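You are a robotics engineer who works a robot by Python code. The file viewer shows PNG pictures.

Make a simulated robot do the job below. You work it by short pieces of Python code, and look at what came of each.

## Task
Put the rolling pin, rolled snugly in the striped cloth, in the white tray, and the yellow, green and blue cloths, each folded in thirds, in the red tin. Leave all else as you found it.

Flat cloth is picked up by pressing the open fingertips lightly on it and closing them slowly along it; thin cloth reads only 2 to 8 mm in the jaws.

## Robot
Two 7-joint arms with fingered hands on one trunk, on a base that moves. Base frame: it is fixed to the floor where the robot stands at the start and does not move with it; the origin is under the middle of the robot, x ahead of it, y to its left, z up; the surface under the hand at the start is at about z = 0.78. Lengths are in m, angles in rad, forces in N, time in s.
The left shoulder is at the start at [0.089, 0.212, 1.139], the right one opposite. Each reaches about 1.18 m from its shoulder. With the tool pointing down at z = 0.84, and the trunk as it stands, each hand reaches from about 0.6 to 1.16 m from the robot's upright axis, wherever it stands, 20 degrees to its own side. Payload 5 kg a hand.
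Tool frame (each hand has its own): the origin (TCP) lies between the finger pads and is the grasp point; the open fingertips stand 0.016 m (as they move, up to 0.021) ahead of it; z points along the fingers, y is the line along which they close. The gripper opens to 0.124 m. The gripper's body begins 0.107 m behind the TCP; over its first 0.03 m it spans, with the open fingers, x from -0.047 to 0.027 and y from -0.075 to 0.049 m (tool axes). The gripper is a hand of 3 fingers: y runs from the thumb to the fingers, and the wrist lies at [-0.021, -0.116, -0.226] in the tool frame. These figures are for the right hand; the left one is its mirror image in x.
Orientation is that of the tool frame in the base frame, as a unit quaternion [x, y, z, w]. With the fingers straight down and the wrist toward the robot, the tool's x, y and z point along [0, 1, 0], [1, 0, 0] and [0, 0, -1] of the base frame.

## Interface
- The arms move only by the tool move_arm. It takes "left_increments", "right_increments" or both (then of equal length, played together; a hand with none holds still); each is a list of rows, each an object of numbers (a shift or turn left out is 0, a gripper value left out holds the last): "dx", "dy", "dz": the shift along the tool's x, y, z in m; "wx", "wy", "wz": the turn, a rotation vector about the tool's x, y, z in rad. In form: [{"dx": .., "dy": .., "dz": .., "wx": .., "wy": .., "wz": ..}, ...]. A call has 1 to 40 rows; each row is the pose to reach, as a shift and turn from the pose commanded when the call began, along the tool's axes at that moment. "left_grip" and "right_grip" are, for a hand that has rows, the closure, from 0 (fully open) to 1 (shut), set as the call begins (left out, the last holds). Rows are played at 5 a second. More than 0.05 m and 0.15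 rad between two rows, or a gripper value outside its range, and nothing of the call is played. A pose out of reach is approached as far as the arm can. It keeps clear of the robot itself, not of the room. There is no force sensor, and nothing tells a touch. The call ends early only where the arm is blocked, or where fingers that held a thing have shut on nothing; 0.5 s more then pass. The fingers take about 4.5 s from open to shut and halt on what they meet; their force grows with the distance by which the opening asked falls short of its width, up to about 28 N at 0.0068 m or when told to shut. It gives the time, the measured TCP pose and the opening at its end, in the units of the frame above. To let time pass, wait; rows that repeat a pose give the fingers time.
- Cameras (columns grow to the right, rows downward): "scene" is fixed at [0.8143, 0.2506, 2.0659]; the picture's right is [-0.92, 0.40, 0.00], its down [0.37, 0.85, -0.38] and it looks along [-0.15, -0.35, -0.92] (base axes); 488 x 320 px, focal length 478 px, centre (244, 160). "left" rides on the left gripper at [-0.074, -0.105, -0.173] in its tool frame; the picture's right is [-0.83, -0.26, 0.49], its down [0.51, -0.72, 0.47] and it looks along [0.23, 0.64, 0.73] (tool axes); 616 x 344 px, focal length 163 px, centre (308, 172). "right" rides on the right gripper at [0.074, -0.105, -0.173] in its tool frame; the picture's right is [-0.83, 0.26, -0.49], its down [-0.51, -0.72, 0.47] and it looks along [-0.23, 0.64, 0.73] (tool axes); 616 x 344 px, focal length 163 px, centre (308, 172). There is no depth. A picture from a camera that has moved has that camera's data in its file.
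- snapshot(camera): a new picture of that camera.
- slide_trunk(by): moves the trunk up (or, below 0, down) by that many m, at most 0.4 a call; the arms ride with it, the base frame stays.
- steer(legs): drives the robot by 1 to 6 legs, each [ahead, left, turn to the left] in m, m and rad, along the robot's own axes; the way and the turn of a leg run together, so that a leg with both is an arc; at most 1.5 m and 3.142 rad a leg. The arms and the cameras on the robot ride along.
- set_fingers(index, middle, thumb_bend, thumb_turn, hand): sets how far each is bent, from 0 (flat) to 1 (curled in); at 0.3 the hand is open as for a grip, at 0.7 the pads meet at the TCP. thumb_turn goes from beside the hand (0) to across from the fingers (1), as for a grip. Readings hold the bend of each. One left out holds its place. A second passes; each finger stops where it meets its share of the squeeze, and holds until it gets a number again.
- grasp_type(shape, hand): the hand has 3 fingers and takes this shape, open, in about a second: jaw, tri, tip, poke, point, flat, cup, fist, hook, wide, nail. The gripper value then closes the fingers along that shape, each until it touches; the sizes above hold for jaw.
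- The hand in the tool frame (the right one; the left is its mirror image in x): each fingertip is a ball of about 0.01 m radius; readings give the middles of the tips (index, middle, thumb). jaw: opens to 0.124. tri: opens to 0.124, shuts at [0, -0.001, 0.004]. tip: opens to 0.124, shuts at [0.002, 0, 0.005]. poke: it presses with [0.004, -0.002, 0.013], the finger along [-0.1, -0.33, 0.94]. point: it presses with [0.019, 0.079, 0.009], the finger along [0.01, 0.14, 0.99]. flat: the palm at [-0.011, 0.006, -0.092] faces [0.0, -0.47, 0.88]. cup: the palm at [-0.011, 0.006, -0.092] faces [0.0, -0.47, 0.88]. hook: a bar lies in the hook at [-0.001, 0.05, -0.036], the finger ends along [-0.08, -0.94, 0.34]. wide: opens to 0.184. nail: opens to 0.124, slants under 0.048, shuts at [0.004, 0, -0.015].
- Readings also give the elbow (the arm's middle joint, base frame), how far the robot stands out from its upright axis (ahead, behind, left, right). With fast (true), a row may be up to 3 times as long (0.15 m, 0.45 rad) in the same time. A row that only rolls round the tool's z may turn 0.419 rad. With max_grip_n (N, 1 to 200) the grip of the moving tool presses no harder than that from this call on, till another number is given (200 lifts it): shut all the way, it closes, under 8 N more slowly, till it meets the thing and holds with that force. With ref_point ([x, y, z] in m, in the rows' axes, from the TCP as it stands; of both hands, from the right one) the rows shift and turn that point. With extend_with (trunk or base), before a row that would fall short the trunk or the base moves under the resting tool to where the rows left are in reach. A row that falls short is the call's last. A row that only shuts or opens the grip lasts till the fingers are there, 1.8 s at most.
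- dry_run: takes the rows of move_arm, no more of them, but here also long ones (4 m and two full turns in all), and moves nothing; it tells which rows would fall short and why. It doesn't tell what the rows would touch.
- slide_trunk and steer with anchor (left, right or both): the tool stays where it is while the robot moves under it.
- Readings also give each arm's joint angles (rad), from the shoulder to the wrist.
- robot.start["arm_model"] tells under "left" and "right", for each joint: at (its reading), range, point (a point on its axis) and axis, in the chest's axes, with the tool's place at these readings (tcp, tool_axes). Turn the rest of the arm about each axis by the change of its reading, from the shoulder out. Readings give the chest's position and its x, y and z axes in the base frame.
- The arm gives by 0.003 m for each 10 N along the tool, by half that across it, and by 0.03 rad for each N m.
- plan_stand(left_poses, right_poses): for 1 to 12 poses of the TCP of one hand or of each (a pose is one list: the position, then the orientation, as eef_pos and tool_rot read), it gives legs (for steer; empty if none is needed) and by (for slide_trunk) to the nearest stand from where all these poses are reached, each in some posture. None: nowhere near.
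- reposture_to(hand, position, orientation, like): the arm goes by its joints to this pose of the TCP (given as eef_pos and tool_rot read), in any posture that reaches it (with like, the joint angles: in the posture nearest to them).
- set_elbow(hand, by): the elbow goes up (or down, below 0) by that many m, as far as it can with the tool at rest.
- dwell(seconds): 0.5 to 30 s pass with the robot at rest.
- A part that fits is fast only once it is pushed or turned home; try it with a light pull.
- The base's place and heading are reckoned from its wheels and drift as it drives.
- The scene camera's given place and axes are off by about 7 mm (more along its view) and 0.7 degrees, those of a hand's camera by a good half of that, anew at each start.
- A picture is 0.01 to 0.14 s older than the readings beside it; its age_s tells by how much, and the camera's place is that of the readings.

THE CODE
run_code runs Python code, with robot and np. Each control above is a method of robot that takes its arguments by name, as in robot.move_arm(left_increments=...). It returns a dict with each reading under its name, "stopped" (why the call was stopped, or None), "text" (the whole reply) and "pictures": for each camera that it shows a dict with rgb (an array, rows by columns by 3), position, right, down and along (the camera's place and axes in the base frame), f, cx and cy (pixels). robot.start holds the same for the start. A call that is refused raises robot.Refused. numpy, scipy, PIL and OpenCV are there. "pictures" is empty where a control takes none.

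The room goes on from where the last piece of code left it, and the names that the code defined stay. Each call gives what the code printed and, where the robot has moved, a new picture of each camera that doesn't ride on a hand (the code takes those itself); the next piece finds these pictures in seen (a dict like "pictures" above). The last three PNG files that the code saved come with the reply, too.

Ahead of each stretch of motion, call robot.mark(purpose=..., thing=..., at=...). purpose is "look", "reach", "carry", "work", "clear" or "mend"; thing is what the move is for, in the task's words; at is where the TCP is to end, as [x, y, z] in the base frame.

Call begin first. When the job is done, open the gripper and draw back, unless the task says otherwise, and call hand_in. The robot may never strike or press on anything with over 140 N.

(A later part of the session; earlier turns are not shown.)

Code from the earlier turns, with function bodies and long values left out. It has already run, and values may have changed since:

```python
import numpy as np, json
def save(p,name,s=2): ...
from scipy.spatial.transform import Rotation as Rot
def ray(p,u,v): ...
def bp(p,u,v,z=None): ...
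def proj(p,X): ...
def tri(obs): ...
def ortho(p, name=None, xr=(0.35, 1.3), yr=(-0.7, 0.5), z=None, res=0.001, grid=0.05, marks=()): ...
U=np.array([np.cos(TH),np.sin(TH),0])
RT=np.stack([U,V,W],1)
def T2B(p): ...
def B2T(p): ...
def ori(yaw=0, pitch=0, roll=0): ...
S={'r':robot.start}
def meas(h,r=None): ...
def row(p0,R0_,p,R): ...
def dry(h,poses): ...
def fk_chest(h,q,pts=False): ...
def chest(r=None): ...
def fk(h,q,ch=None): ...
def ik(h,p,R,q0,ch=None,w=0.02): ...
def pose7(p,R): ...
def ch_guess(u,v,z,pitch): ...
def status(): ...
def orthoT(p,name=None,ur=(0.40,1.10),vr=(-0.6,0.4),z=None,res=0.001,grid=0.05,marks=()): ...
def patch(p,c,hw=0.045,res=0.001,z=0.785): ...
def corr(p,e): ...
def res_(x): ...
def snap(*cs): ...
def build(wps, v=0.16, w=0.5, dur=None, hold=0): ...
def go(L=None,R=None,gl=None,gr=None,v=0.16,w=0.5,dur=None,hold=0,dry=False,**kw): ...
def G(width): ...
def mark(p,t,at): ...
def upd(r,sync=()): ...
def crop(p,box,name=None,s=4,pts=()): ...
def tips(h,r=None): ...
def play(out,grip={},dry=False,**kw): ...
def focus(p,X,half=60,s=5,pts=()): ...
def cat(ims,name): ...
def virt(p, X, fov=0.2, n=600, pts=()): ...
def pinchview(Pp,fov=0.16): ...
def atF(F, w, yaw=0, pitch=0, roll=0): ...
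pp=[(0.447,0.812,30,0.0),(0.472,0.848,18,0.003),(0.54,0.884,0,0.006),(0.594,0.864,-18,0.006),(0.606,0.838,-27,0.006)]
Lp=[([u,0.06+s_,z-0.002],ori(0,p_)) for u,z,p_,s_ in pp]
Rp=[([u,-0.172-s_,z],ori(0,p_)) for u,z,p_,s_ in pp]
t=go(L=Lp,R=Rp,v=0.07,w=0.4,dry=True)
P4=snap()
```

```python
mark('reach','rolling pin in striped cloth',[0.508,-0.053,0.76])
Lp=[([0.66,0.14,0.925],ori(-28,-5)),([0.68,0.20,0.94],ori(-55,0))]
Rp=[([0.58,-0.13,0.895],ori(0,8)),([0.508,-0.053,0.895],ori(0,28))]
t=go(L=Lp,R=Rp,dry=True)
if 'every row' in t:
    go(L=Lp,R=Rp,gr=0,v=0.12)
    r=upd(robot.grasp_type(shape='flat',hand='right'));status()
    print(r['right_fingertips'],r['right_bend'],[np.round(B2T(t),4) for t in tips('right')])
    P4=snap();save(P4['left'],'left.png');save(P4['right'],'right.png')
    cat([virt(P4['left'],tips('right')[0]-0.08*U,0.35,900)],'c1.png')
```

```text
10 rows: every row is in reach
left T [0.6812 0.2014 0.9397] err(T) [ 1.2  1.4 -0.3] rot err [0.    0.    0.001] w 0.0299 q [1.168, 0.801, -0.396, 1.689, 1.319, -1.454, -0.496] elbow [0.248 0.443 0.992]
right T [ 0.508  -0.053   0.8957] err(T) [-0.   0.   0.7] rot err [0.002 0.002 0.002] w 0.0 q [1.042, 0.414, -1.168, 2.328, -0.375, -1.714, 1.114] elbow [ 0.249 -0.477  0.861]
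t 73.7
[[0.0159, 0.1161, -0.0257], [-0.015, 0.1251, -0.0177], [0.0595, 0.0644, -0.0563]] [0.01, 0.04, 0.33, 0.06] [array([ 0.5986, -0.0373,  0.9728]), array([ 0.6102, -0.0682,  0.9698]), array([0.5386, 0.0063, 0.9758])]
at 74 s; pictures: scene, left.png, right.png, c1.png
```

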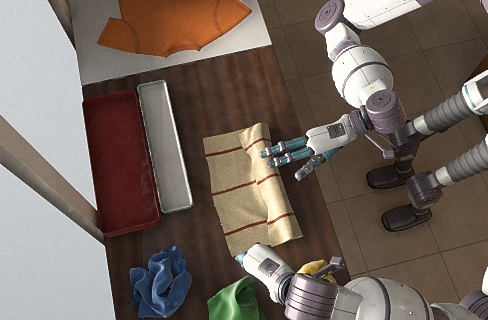

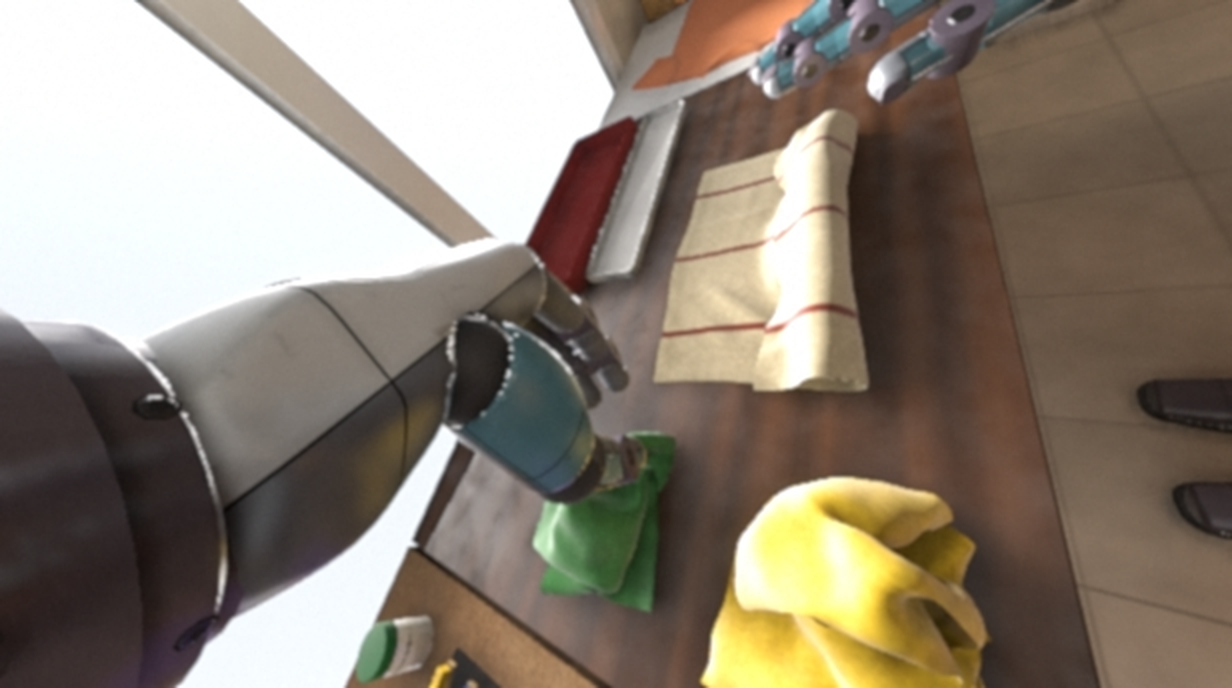

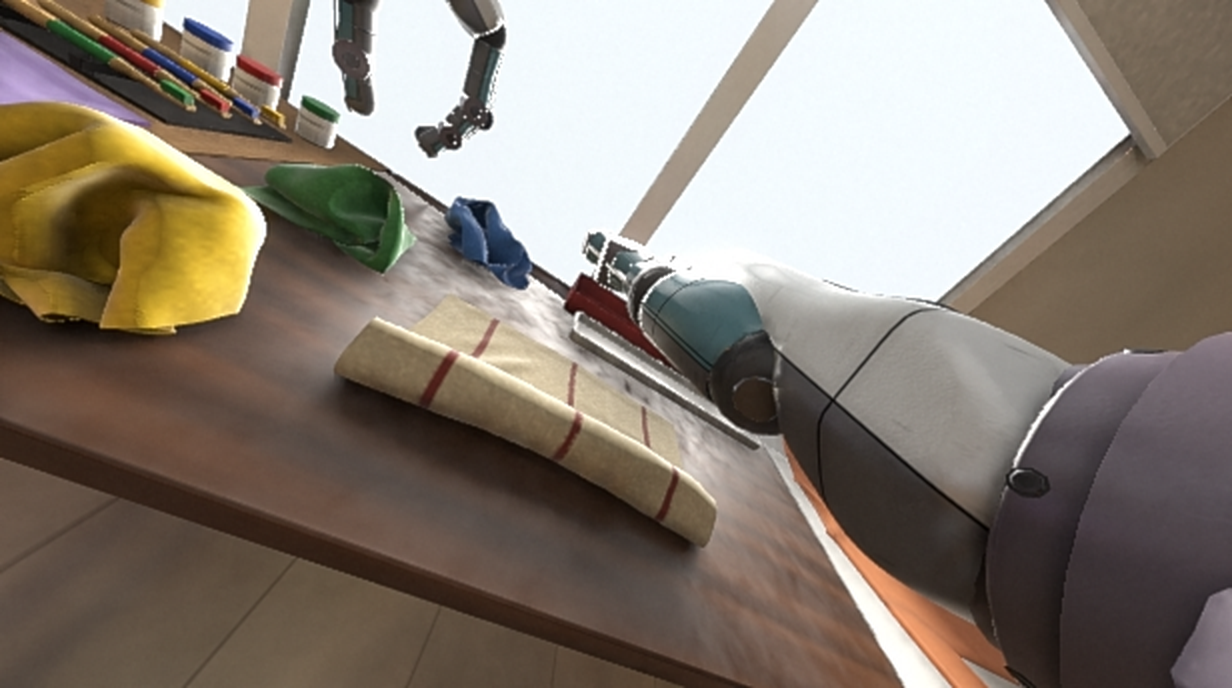

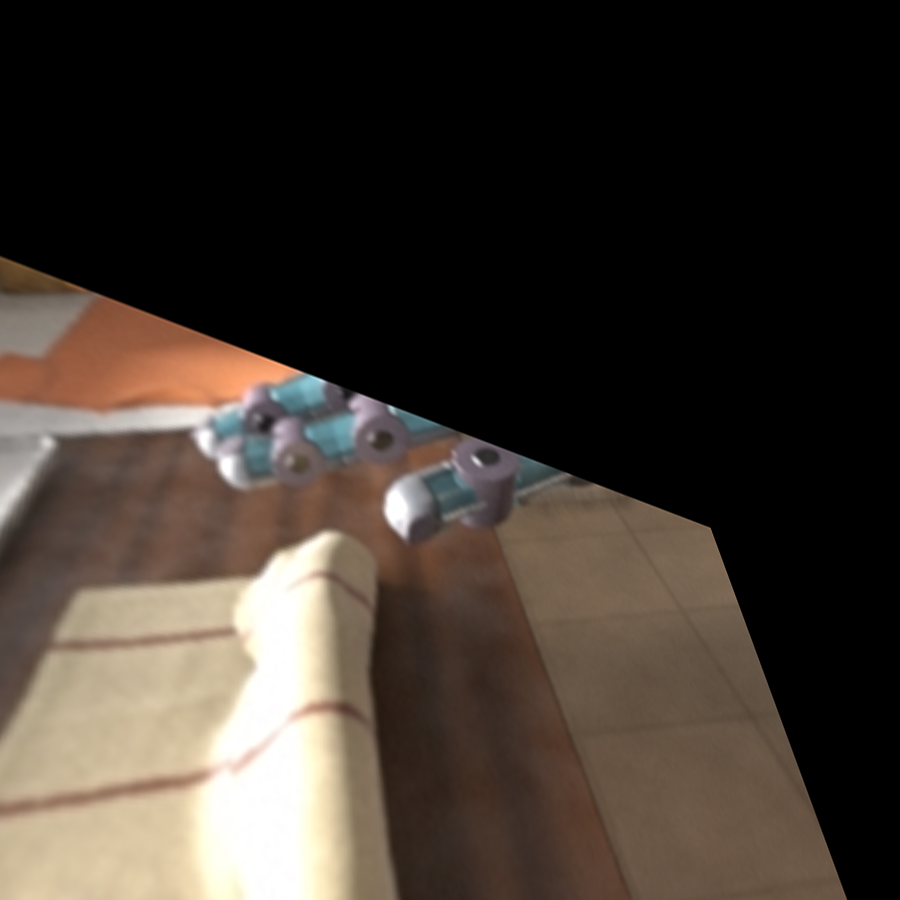

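```python
TIPM=np.array([-0.015,0.1251,-0.0177])
def atM(F,pitch,yaw=0,roll=0):
    R=ori(yaw,pitch,roll);return (np.array(F,float)-RT.T@R@TIPM,R)
Rp=[atM([0.614,-0.072,0.858],32)]
t=go(R=Rp+[atM([0.565,-0.072,0.84],32),atM([0.85,-0.072,0.845],32)],dry=True)
go(R=Rp,v=0.09,hold=1);status();print([np.round(B2T(t),4) for t in tips('right')])
P4=snap()
cat([virt(P4['left'],T2B([0.55,-0.05,0.84]),0.30,900)],'c1.png');save(P4['right'],'right.png')
orthoT(P4['scene'],'o1.png',ur=(0.36,0.82),vr=(-0.3,0.2),z=0.82,res=0.0005,grid=0.05)
```

```text
15 rows: every row is in reach
left T [0.6812 0.2014 0.9397] err(T) [ 1.2  1.4 -0.3] rot err [0.    0.    0.001] w 0.0299 q [1.168, 0.801, -0.396, 1.689, 1.319, -1.454, -0.496] elbow [0.248 0.443 0.992]
right T [ 0.5164 -0.0579  0.7759] err(T) [-0.9 -0.9 -0.8] rot err [ 0.004 -0.004  0.   ] w 0.0 q [0.93, 0.48, -1.271, 2.143, -0.586, -1.478, 1.304] elbow [ 0.198 -0.505  0.844]
t 75.6
[array([ 0.6006, -0.0413,  0.8601]), array([ 0.6144, -0.072 ,  0.8645]), array([ 0.5454, -0.0068,  0.8621])]
at 76 s; pictures: scene, c1.png, right.png, o1.png
```

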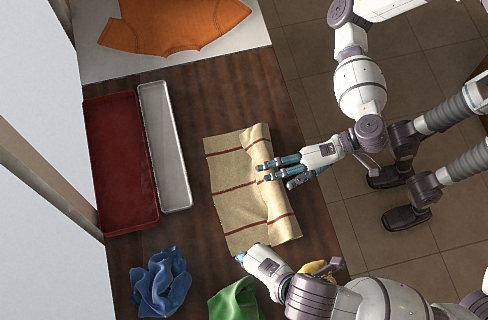

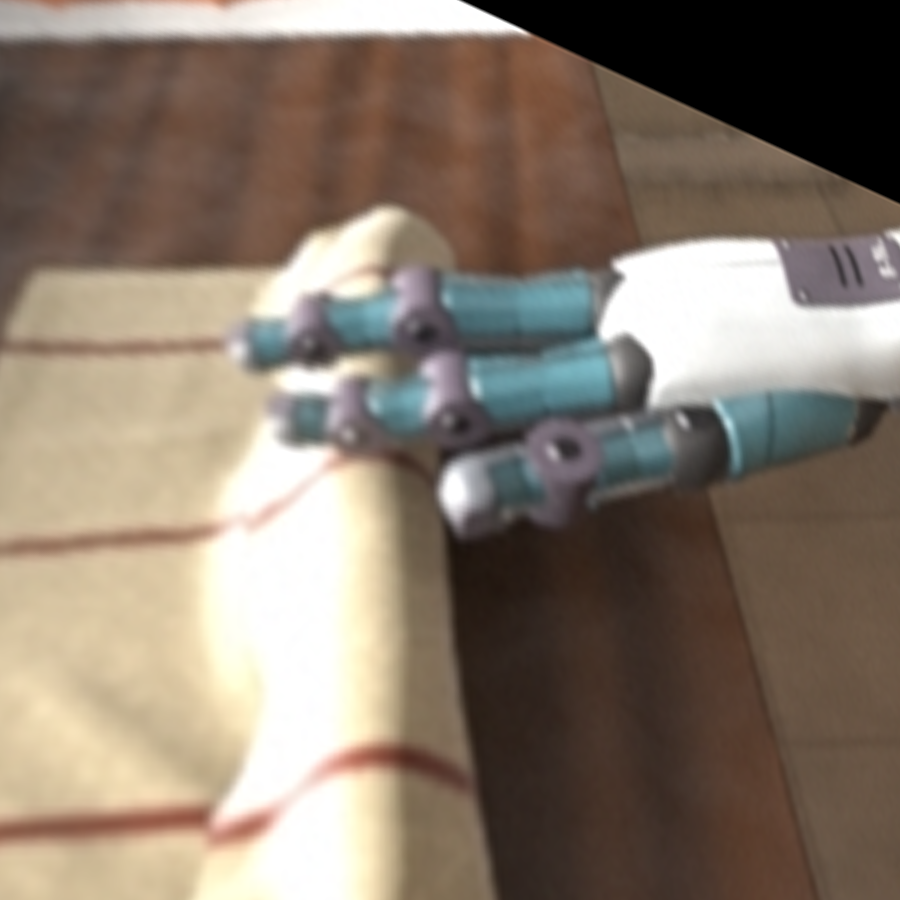

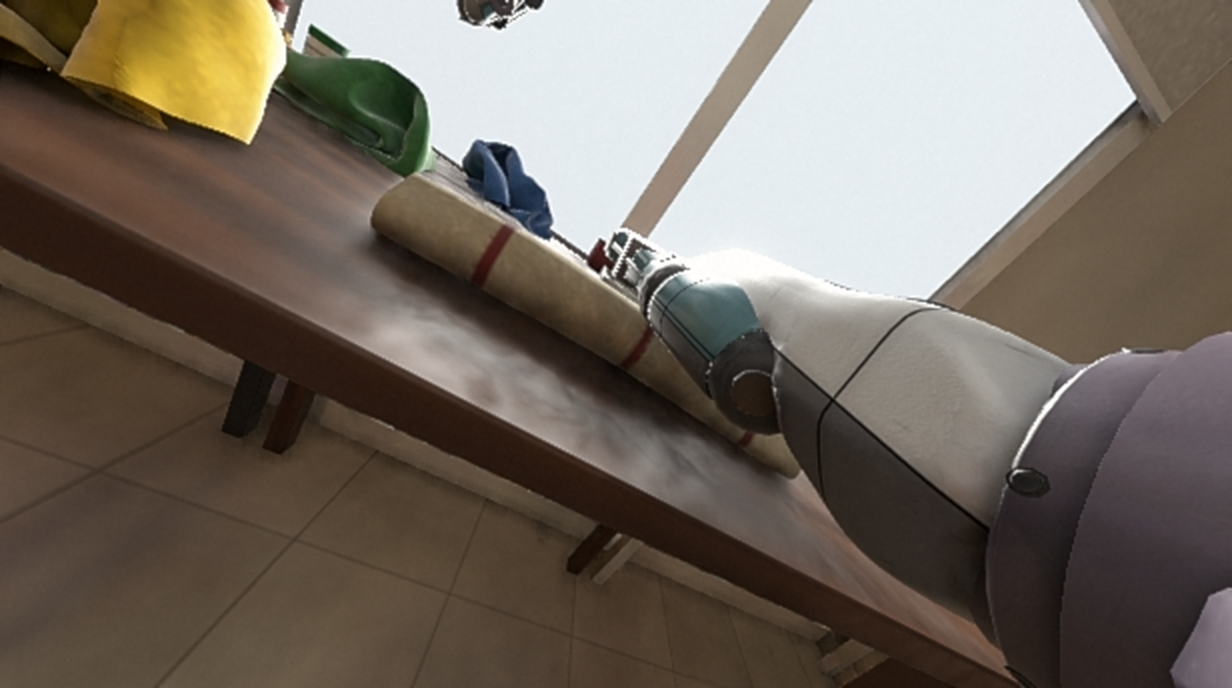

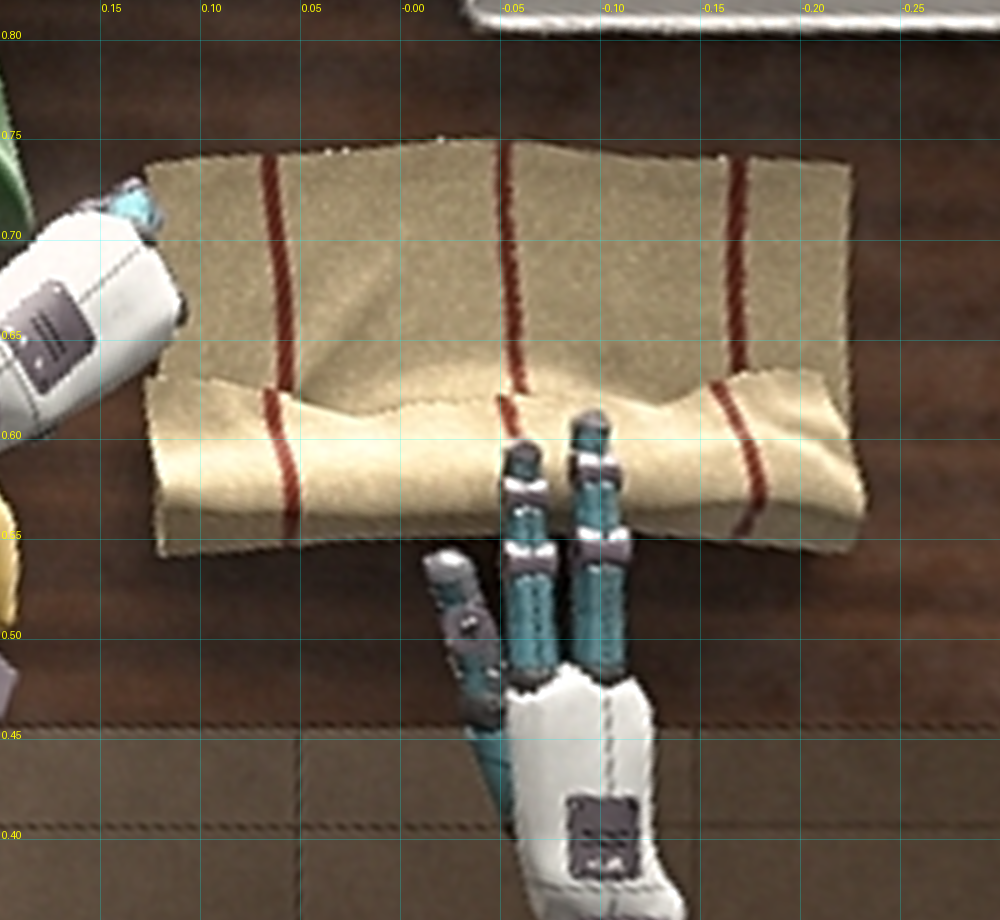

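```python
A=virt(P4['left'],T2B([0.55,-0.05,0.84]),0.30,900).cam
def sc(u,v,z,p=None):
    p=p or P4['scene'];uv,_=proj(p,T2B([u,v,z]));return (p,uv[0],uv[1])
for n,a,b in[('thumb tip',(470,492),(0.537,-0.024)),('thumb IP top',(563,452),(0.508,-0.035)),('thumb MCP',(700,447),(0.468,-0.042)),('idx tip',(290,418),(0.590,-0.061)),('idx DIP',(350,412),(0.572,-0.063)),('idx PIP',(450,400),(0.540,-0.066)),('idx MCP',(630,372),(0.478,-0.066)),('mid tip',(245,345),(0.605,-0.095)),('mid PIP',(418,308),(0.546,-0.101))]:
    X,e=tri([(A,*a),sc(b[0],b[1],0.82)]);print(n,np.round(B2T(X),3),np.round(e,4))
print(B2T(P4['right']['position']))
for n,uv in[('base low',(378,217)),('mcp low',(328,163))]:
    o,d=ray(P4['right'],*uv);print(n,[np.round(B2T(o+d*t),3) for t in(0.05,0.08,0.11,0.14)])
```

```text
thumb tip [ 0.545 -0.012  0.858] [0.0009 0.0009]
thumb IP top [ 0.517 -0.02   0.865] [0.0001 0.0001]
thumb MCP [ 0.475 -0.03   0.857] [0.0022 0.0022]
idx tip [ 0.598 -0.046  0.861] [0.0028 0.0028]
idx DIP [ 0.58  -0.048  0.86 ] [0.002 0.002]
idx PIP [ 0.549 -0.051  0.861] [0.0013 0.0013]
idx MCP [ 0.492 -0.047  0.874] [0.0015 0.0015]
mid tip [ 0.614 -0.076  0.868] [0.0031 0.0031]
mid PIP [ 0.558 -0.079  0.878] [0.0015 0.0015]
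[0.33569293 0.01392633 0.86867196]
base low [array([ 0.372, -0.019,  0.857]), array([ 0.393, -0.039,  0.851]), array([ 0.415, -0.059,  0.844]), array([ 0.436, -0.078,  0.837])]
mcp low [array([ 0.382, -0.002,  0.86 ]), array([ 0.41 , -0.011,  0.855]), array([ 0.438, -0.021,  0.85 ]), array([ 0.466, -0.03 ,  0.845])]
at 76 s; pictures: none, as the robot has not moved
```

```python
TIPI=np.array(S['r']['right_fingertips'][0]);print(S['r']['right_fingertips'],S['r']['right_bend'])
RF=Rot.from_rotvec(U*np.radians(8)).as_matrix()@ori(0,32)
def atI(F,R=None):
    R=RF if R is None else R;return (np.array(F,float)-RT.T@R@TIPI,R)
mark('work','rolling pin in striped cloth',atI([0.607,-0.043,0.840])[0])
go(R=[atI([0.607,-0.043,0.840])],v=0.03,w=0.25,hold=1);status();print([np.round(B2T(t),4) for t in tips('right')],S['r']['right_bend'])
P4=snap()
cat([virt(P4['left'],T2B([0.58,-0.05,0.82]),0.30,700),virt(P4['right'],T2B([0.57,-0.05,0.82]),0.2,700)],'c1.png')
```

```text
[[0.0165, 0.1159, -0.0273], [-0.0142, 0.13, -0.0236], [0.0508, 0.0701, -0.0582]] [0.0, 0.01, 0.32, 0.0]
left T [0.6813 0.2014 0.9395] err(T) [ 1.3  1.4 -0.5] rot err [0.002 0.    0.001] w 0.0299 q [1.168, 0.801, -0.396, 1.689, 1.319, -1.454, -0.496] elbow [0.248 0.443 0.992]
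right T [ 0.5225 -0.0483  0.7538] err(T) [-0.7 -0.7 -0.2] rot err [-0.003 -0.003  0.002] w 0.0 q [0.895, 0.494, -1.258, 2.098, -0.609, -1.365, 1.466] elbow [ 0.184 -0.511  0.84 ]
t 77.3
[array([ 0.6063, -0.0456,  0.8422]), array([ 0.6199, -0.075 ,  0.8402]), array([ 0.551 , -0.01  ,  0.8465])] [0.0, 0.01, 0.32, 0.0]
at 77 s; pictures: scene, c1.png
```

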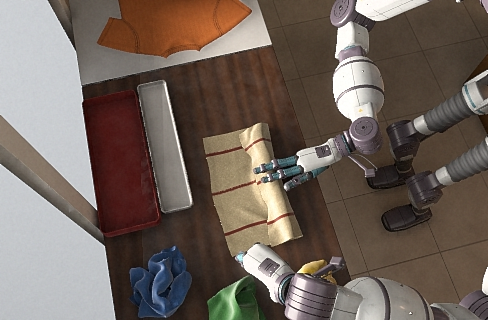

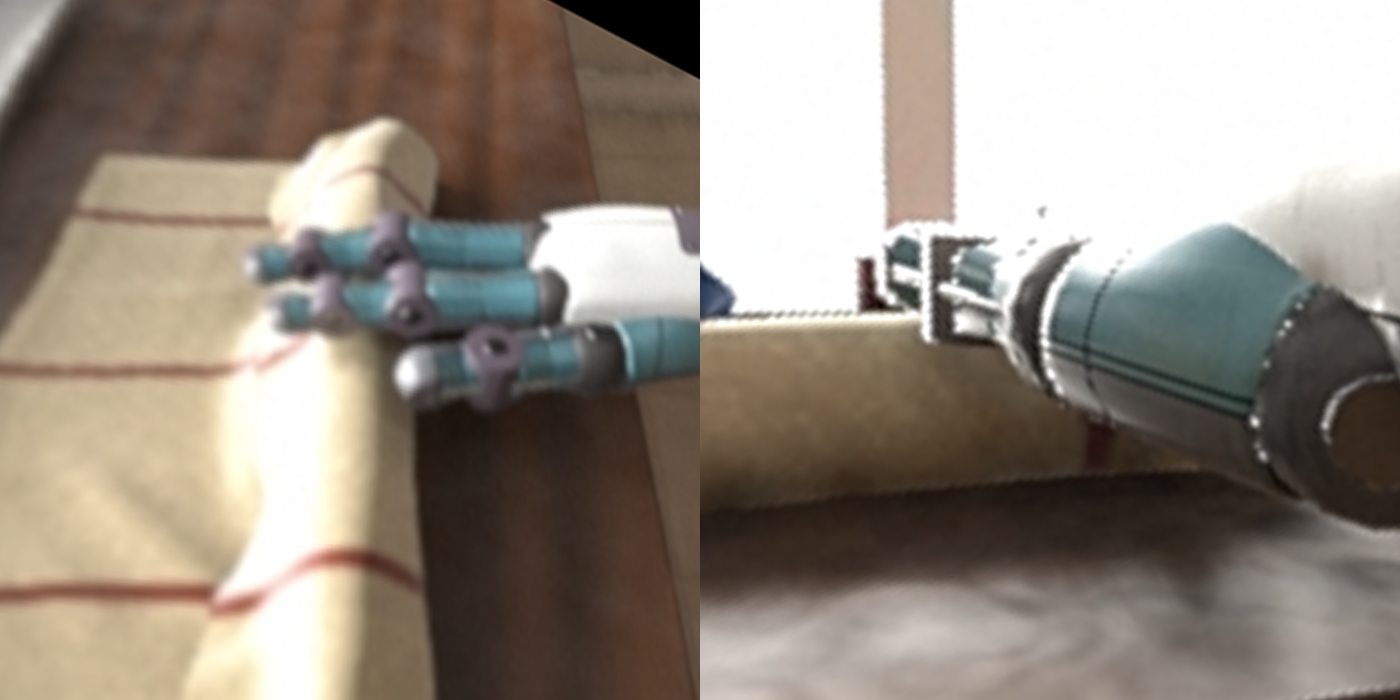

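```python
def rollview():
    global P4
    P4=snap()
    cat([virt(P4['left'],T2B([0.61,-0.02,0.80]),0.34,900)],'c1.png')
    orthoT(P4['scene'],'o1.png',ur=(0.46,0.86),vr=(-0.3,0.2),z=0.807,res=0.0005,grid=0.05)
go(R=[atI([0.605,-0.043,0.837]),atI([0.562,-0.043,0.8365])],dur=[0.3,1.2],hold=1);status();print([np.round(B2T(t),4) for t in tips('right')],S['r']['right_bend'])
rollview()
```

```text
left T [0.681  0.2012 0.9398] err(T) [ 1.   1.2 -0.2] rot err [0.    0.    0.001] w 0.0299 q [1.168, 0.801, -0.396, 1.689, 1.319, -1.454, -0.496] elbow [0.248 0.443 0.992]
right T [ 0.4778 -0.0484  0.7516] err(T) [-0.4 -0.8  1.1] rot err [-0.007 -0.003  0.002] w 0.119 q [0.84, 0.506, -1.293, 2.157, -0.684, -1.41, 1.471] elbow [ 0.159 -0.516  0.832]
t 79.7
[array([ 0.5623, -0.0453,  0.8418]), array([ 0.5763, -0.0767,  0.8404]), array([ 0.506 , -0.0101,  0.8445])] [0.0, 0.0, 0.32, 0.0]
at 80 s; pictures: scene, c1.png, o1.png
```

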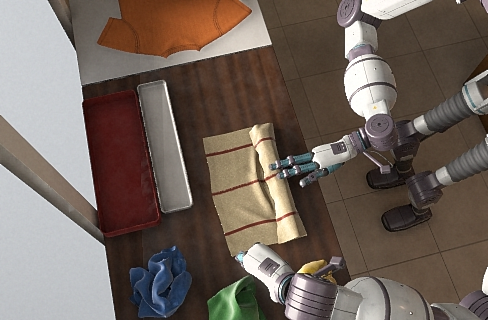

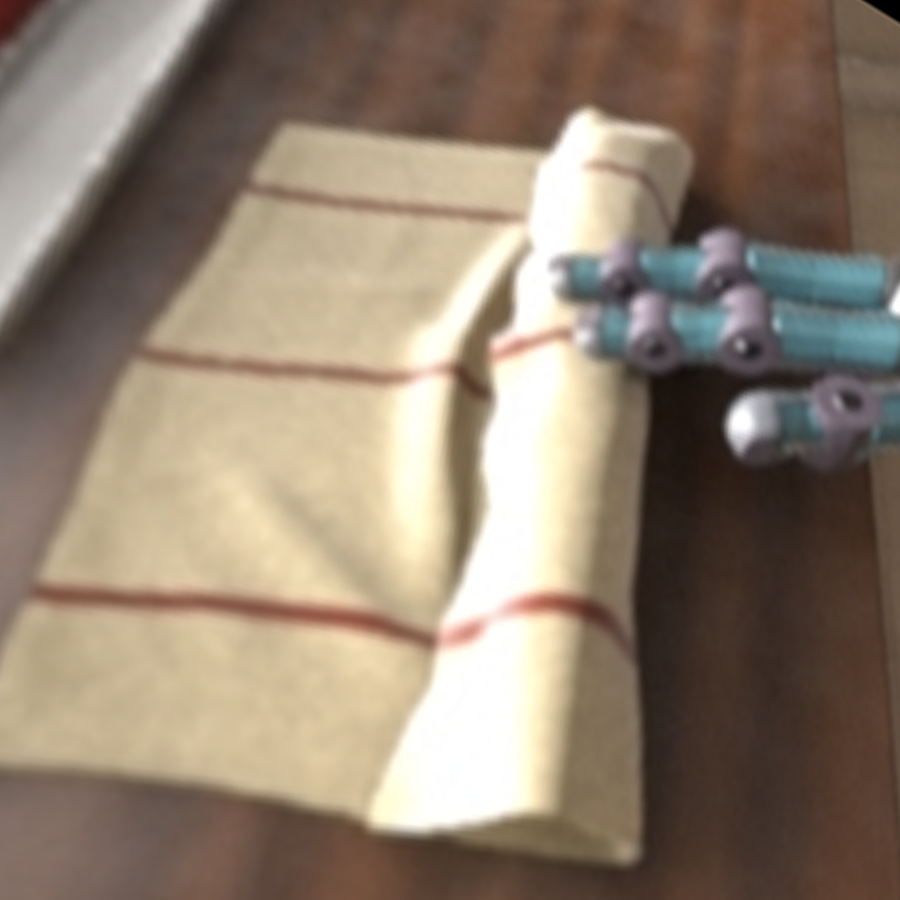

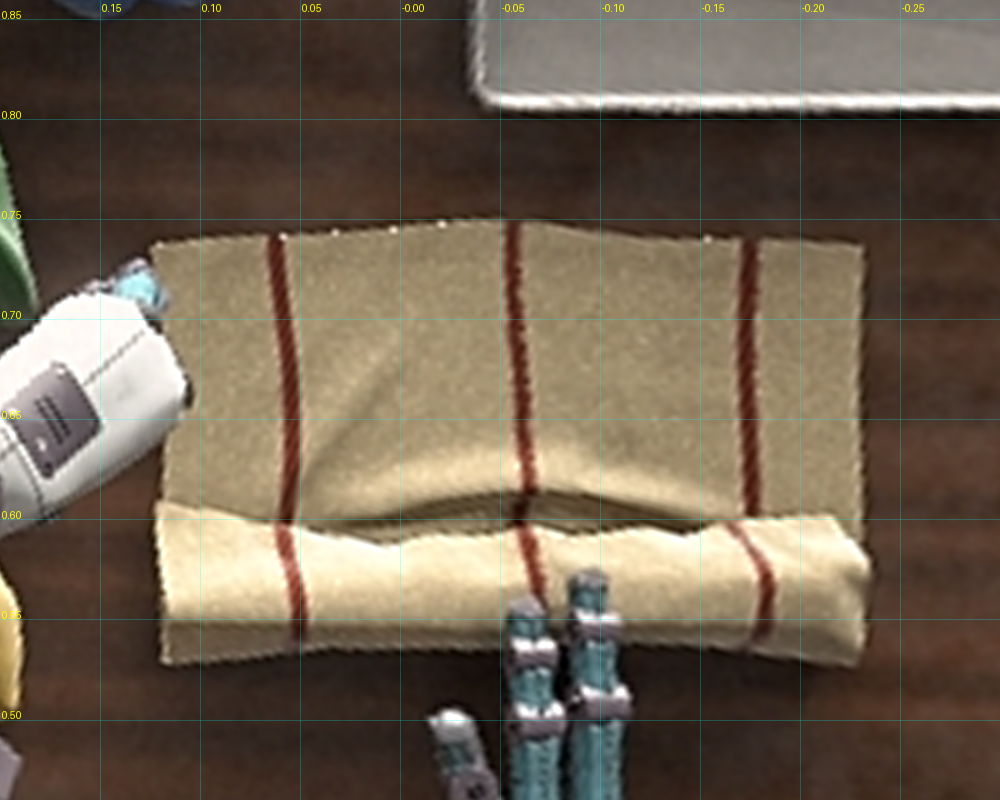

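```python
go(R=[atI([0.640,-0.043,0.836])],v=0.045,hold=1);status();print([np.round(B2T(t),4) for t in tips('right')],S['r']['right_bend'])
rollview()
```

```text
left T [0.6812 0.2014 0.9397] err(T) [ 1.2  1.4 -0.3] rot err [0.    0.    0.001] w 0.0299 q [1.168, 0.801, -0.396, 1.689, 1.319, -1.454, -0.496] elbow [0.247 0.442 0.992]
right T [ 0.5566 -0.0483  0.7499] err(T) [ 0.4 -0.7 -0.1] rot err [-0.003 -0.003  0.002] w 0.119 q [0.927, 0.48, -1.23, 2.035, -0.569, -1.316, 1.466] elbow [ 0.198 -0.506  0.845]
t 82.1
[array([ 0.6414, -0.0452,  0.8398]), array([ 0.6546, -0.0756,  0.8367]), array([ 0.5851, -0.0099,  0.8426])] [0.0, 0.0, 0.32, 0.0]
at 82 s; pictures: scene, c1.png, o1.png
```

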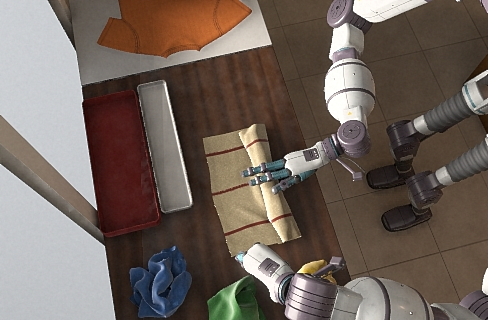

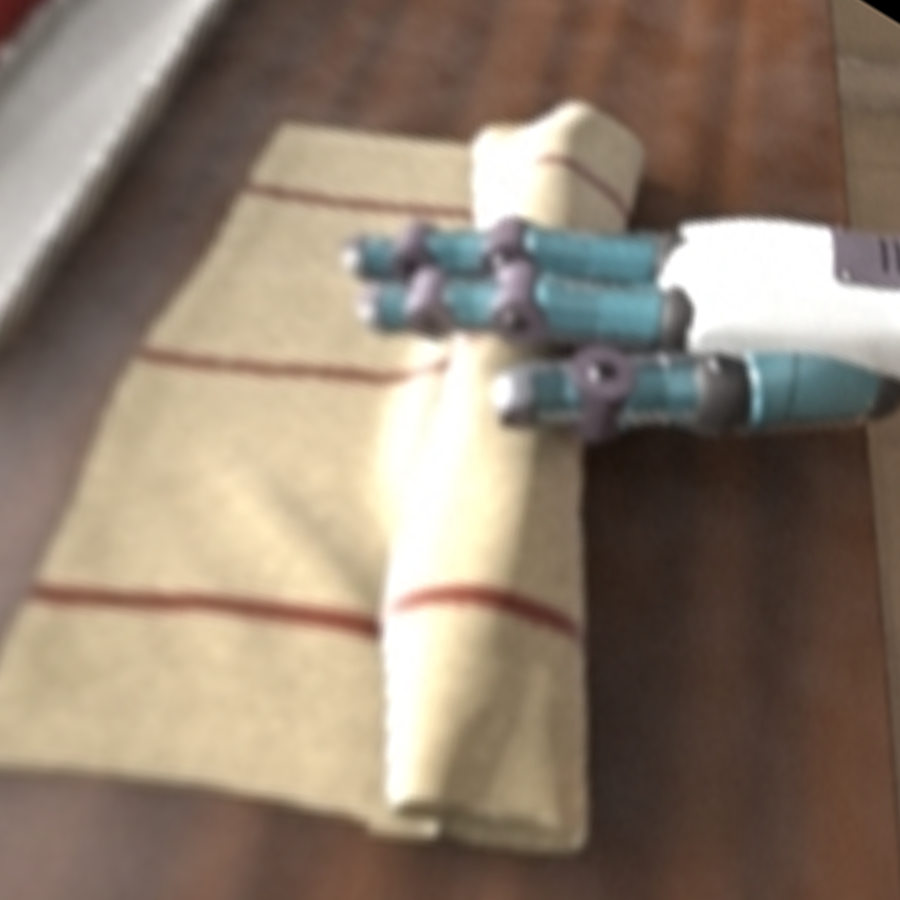

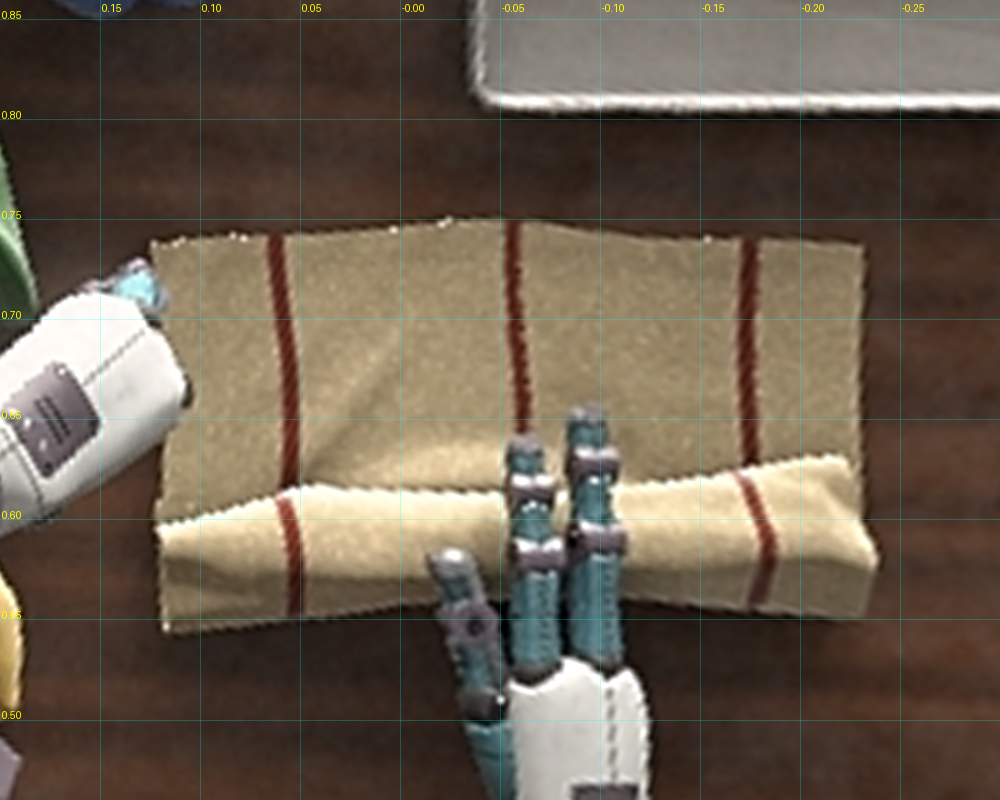

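```python
go(R=[atI([0.650,-0.043,0.8335]),atI([0.735,-0.043,0.835])],v=0.05,hold=1);status();print([np.round(B2T(t),4) for t in tips('right')],S['r']['right_bend'])
rollview()
```

```text
left T [0.6803 0.2016 0.9402] err(T) [0.3 1.6 0.2] rot err [-0.     0.002  0.001] w 0.0299 q [1.168, 0.801, -0.396, 1.691, 1.319, -1.456, -0.496] elbow [0.248 0.443 0.992]
right T [ 0.6503 -0.0466  0.7548] err(T) [-0.9  1.   5.8] rot err [0.002 0.004 0.001] w 0.119 q [1.042, 0.438, -1.182, 1.868, -0.452, -1.201, 1.463] elbow [ 0.247 -0.488  0.864]
t 84.4
[array([ 0.7354, -0.0436,  0.8444]), array([ 0.7488, -0.0739,  0.841 ]), array([ 0.6788, -0.0081,  0.8458])] [0.0, 0.0, 0.32, 0.0]
at 85 s; pictures: scene, c1.png, o1.png
```

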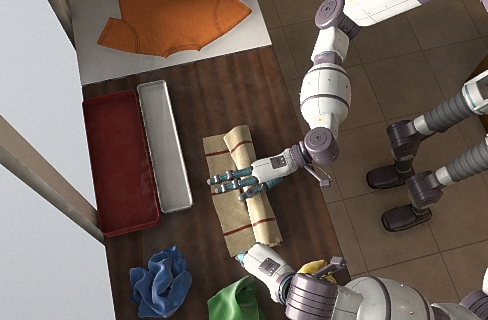

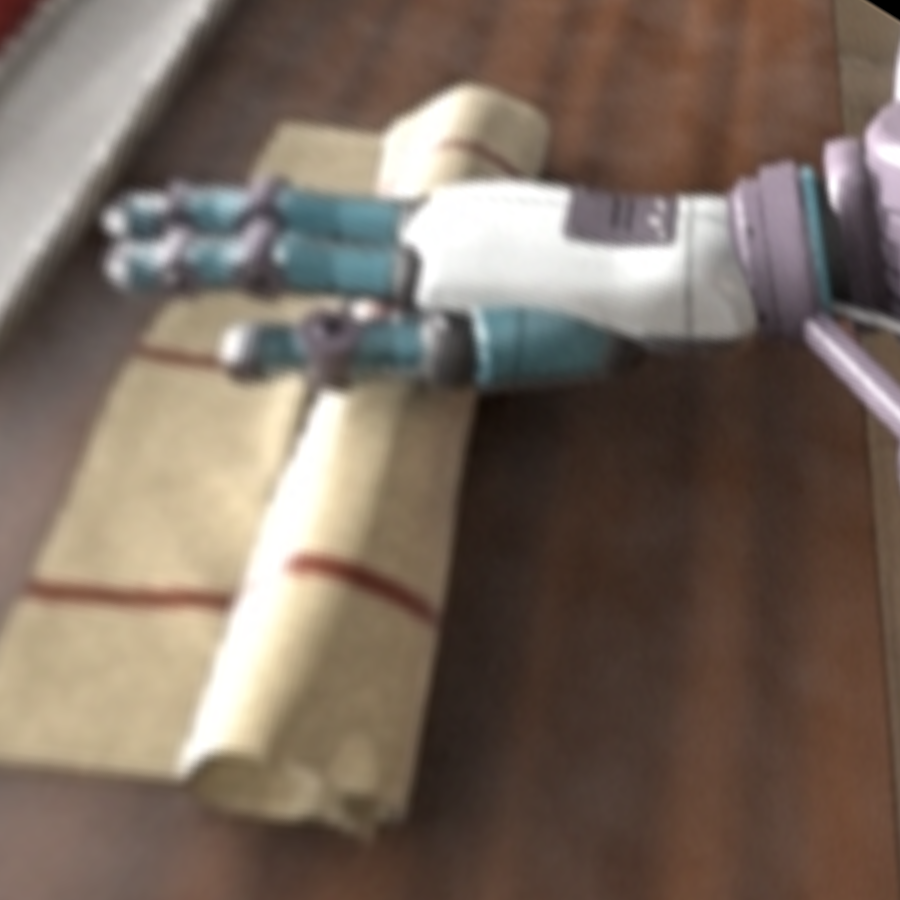

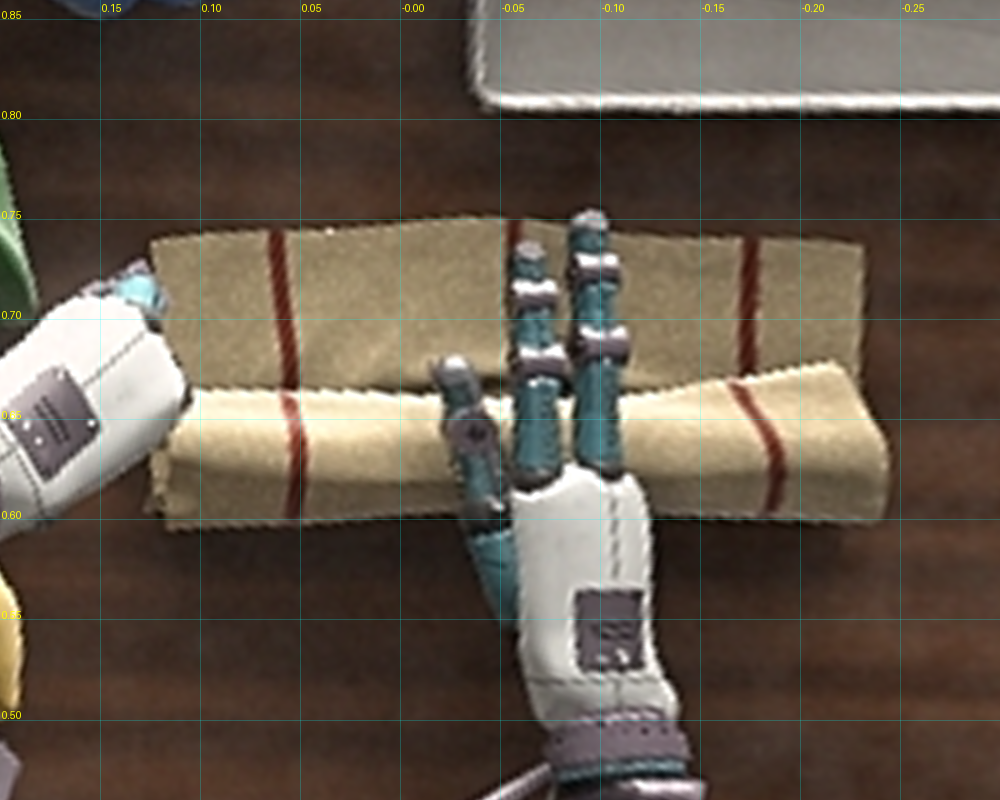

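```python
go(R=[atI([0.725,-0.043,0.860]),atI([0.655,-0.043,0.860]),atI([0.643,-0.043,0.838])],v=[0.06,0.14,0.05]);status();print([np.round(B2T(t),4) for t in tips('right')])
rollview()
```

```text
left T [0.6811 0.2016 0.9401] err(T) [1.1 1.6 0.1] rot err [0.    0.    0.001] w 0.0299 q [1.168, 0.801, -0.396, 1.689, 1.319, -1.454, -0.496] elbow [0.248 0.443 0.992]
right T [ 0.5587 -0.0481  0.7518] err(T) [-0.5 -0.6 -0.2] rot err [-0. -0.  0.] w 0.119 q [0.934, 0.482, -1.232, 2.037, -0.56, -1.314, 1.468] elbow [ 0.2   -0.507  0.846]
t 86.7
[array([ 0.6437, -0.0449,  0.8415]), array([ 0.6571, -0.0752,  0.8383]), array([ 0.5857, -0.0073,  0.8432])]
at 87 s; pictures: scene, c1.png, o1.png
```

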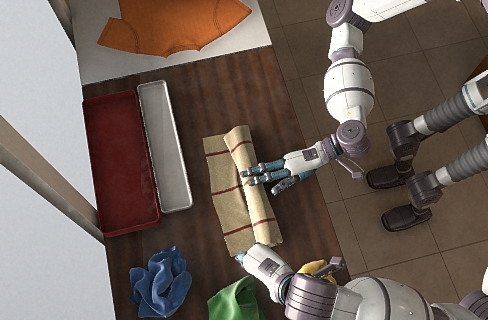

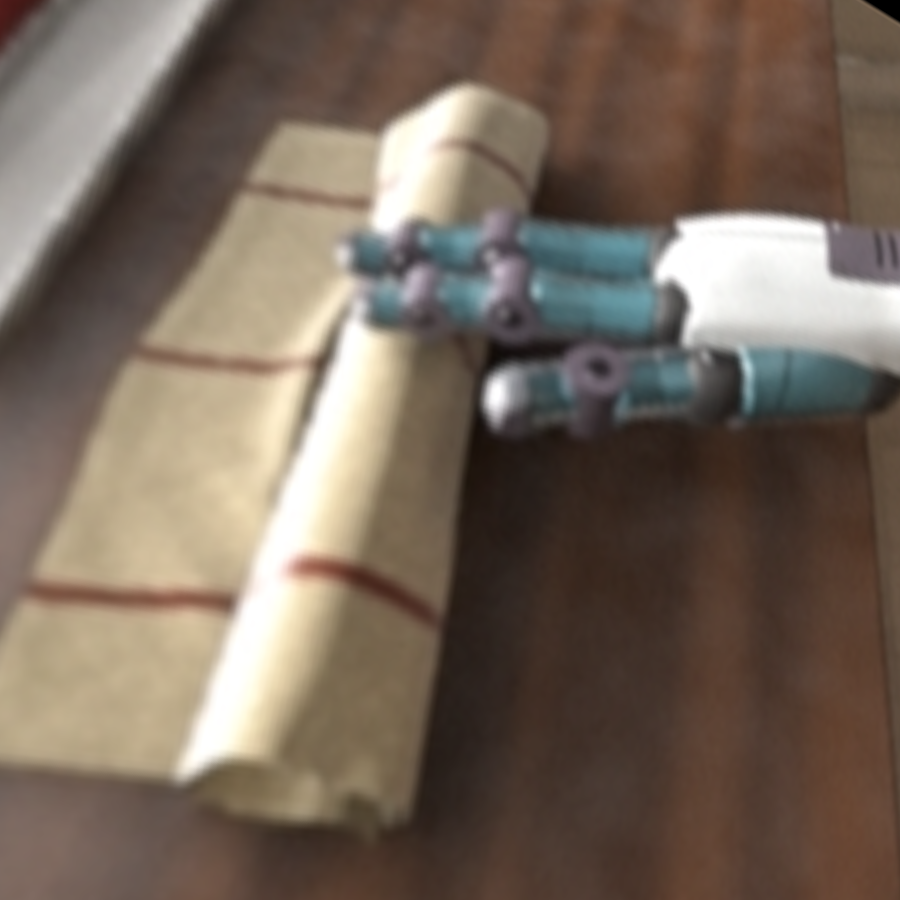

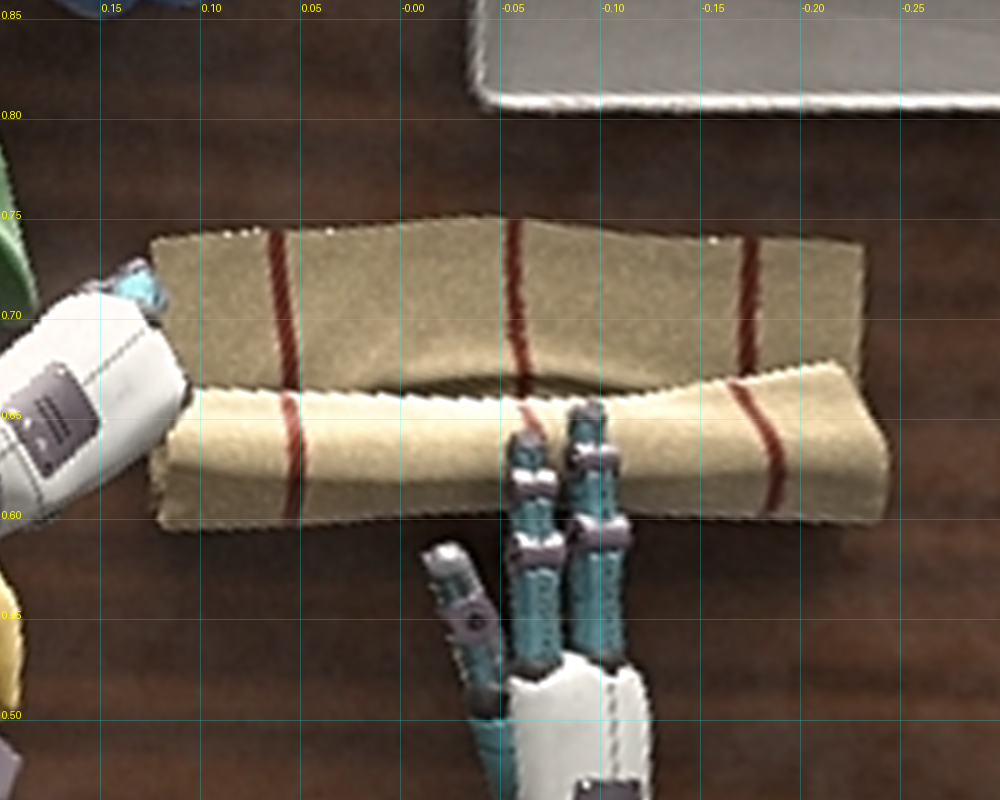

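```python
mark('work','rolling pin in striped cloth',atI([0.85,-0.043,0.844])[0])
go(R=[atI([0.648,-0.043,0.8355]),atI([0.74,-0.043,0.8375]),atI([0.80,-0.043,0.841]),atI([0.85,-0.043,0.8435])],v=[0.03,0.06,0.06,0.05],hold=1);status();print([np.round(B2T(t),4) for t in tips('right')])
rollview()
```

```text
left T [0.6807 0.2018 0.94  ] err(T) [0.7 1.8 0. ] rot err [-0.     0.002  0.001] w 0.0299 q [1.168, 0.801, -0.396, 1.689, 1.319, -1.454, -0.496] elbow [0.248 0.443 0.992]
right T [ 0.7657 -0.0473  0.7598] err(T) [-0.5  0.2  2.3] rot err [0.008 0.    0.   ] w 0.119 q [1.176, 0.365, -1.147, 1.607, -0.337, -1.045, 1.44] elbow [ 0.303 -0.455  0.894]
t 90.9
[array([ 0.8513, -0.0441,  0.8489]), array([ 0.8647, -0.0744,  0.8455]), array([ 0.7947, -0.0088,  0.8513])]
at 91 s; pictures: scene, c1.png, o1.png
```

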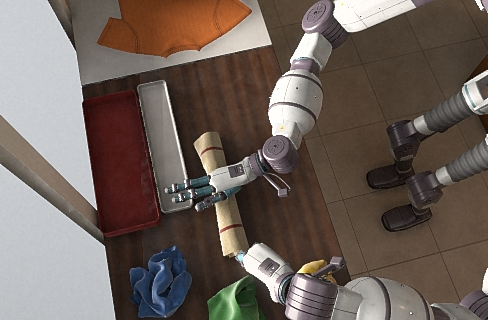

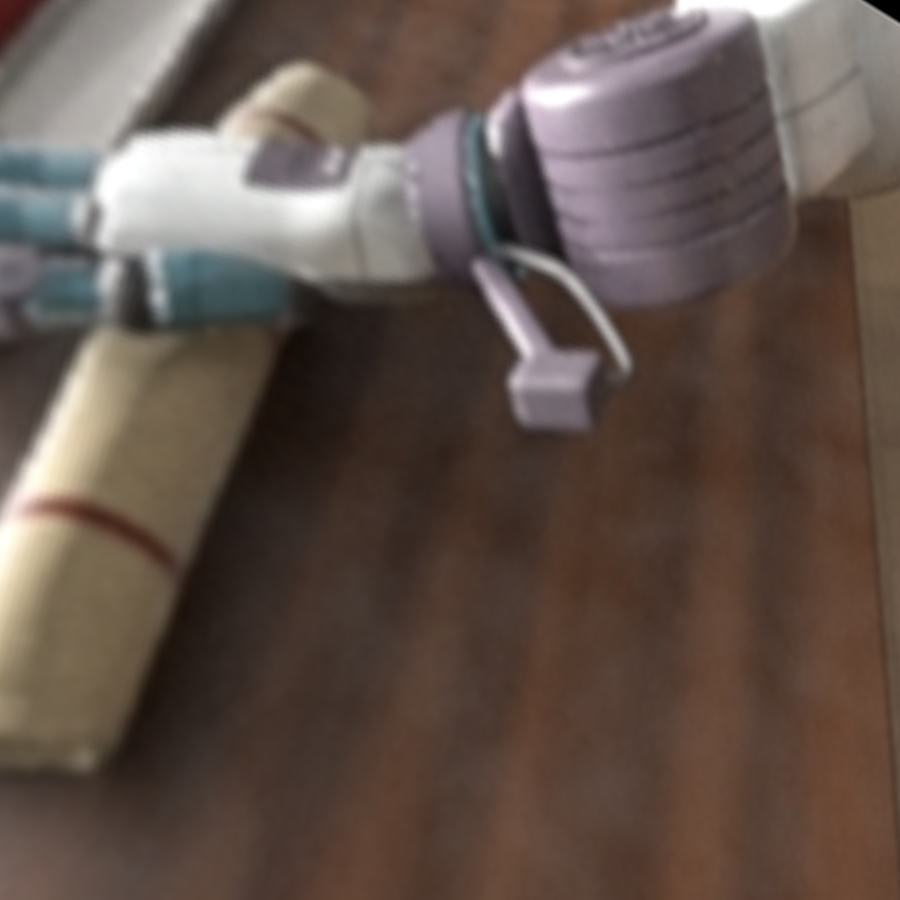

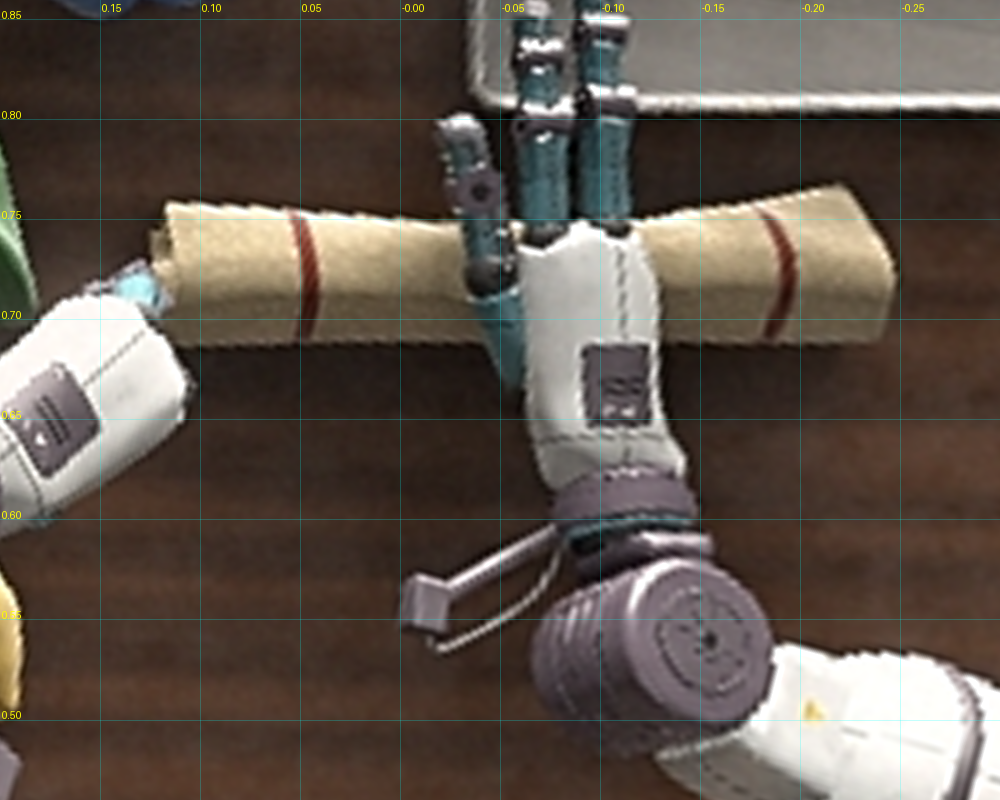

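```python
go(R=[atI([0.886,-0.043,0.846])],v=0.05);status()
mark('clear','rolling pin in striped cloth',[0.74,-0.062,0.90])
p_,R_=atI([0.884,-0.043,0.875])
go(R=[(p_,R_),([0.735,-0.062,0.895],ori(0,3))],v=[0.07,0.14],w=0.6)
r=upd(robot.grasp_type(shape='jaw',hand='right'));status()
rollview()
orthoT(P4['right'],'o3.png',ur=(0.62,0.96),vr=(-0.3,0.2),z=0.812,res=0.0005,grid=0.025)
```

```text
left T [0.6807 0.2018 0.9402] err(T) [0.7 1.8 0.2] rot err [-0.     0.002  0.001] w 0.0299 q [1.169, 0.801, -0.396, 1.691, 1.319, -1.456, -0.496] elbow [0.248 0.443 0.992]
right T [ 0.8017 -0.0477  0.7618] err(T) [-0.4 -0.1  1.8] rot err [ 0.007 -0.002 -0.002] w 0.119 q [1.222, 0.335, -1.14, 1.515, -0.309, -0.993, 1.431] elbow [ 0.32  -0.442  0.904]
t 92.4
left T [0.6811 0.2016 0.9399] err(T) [ 1.1  1.6 -0.1] rot err [0.    0.    0.001] w 0.0299 q [1.166, 0.801, -0.398, 1.689, 1.319, -1.454, -0.497] elbow [0.247 0.442 0.992]
right T [ 0.7344 -0.0626  0.8949] err(T) [-0.6 -0.6 -0.1] rot err [ 0.001  0.001 -0.002] w 0.1192 q [1.454, 0.347, -1.045, 1.698, 0.419, -1.534, 1.011] elbow [ 0.388 -0.45   0.993]
t 95.9
at 96 s; pictures: scene, c1.png, o1.png, o3.png
```

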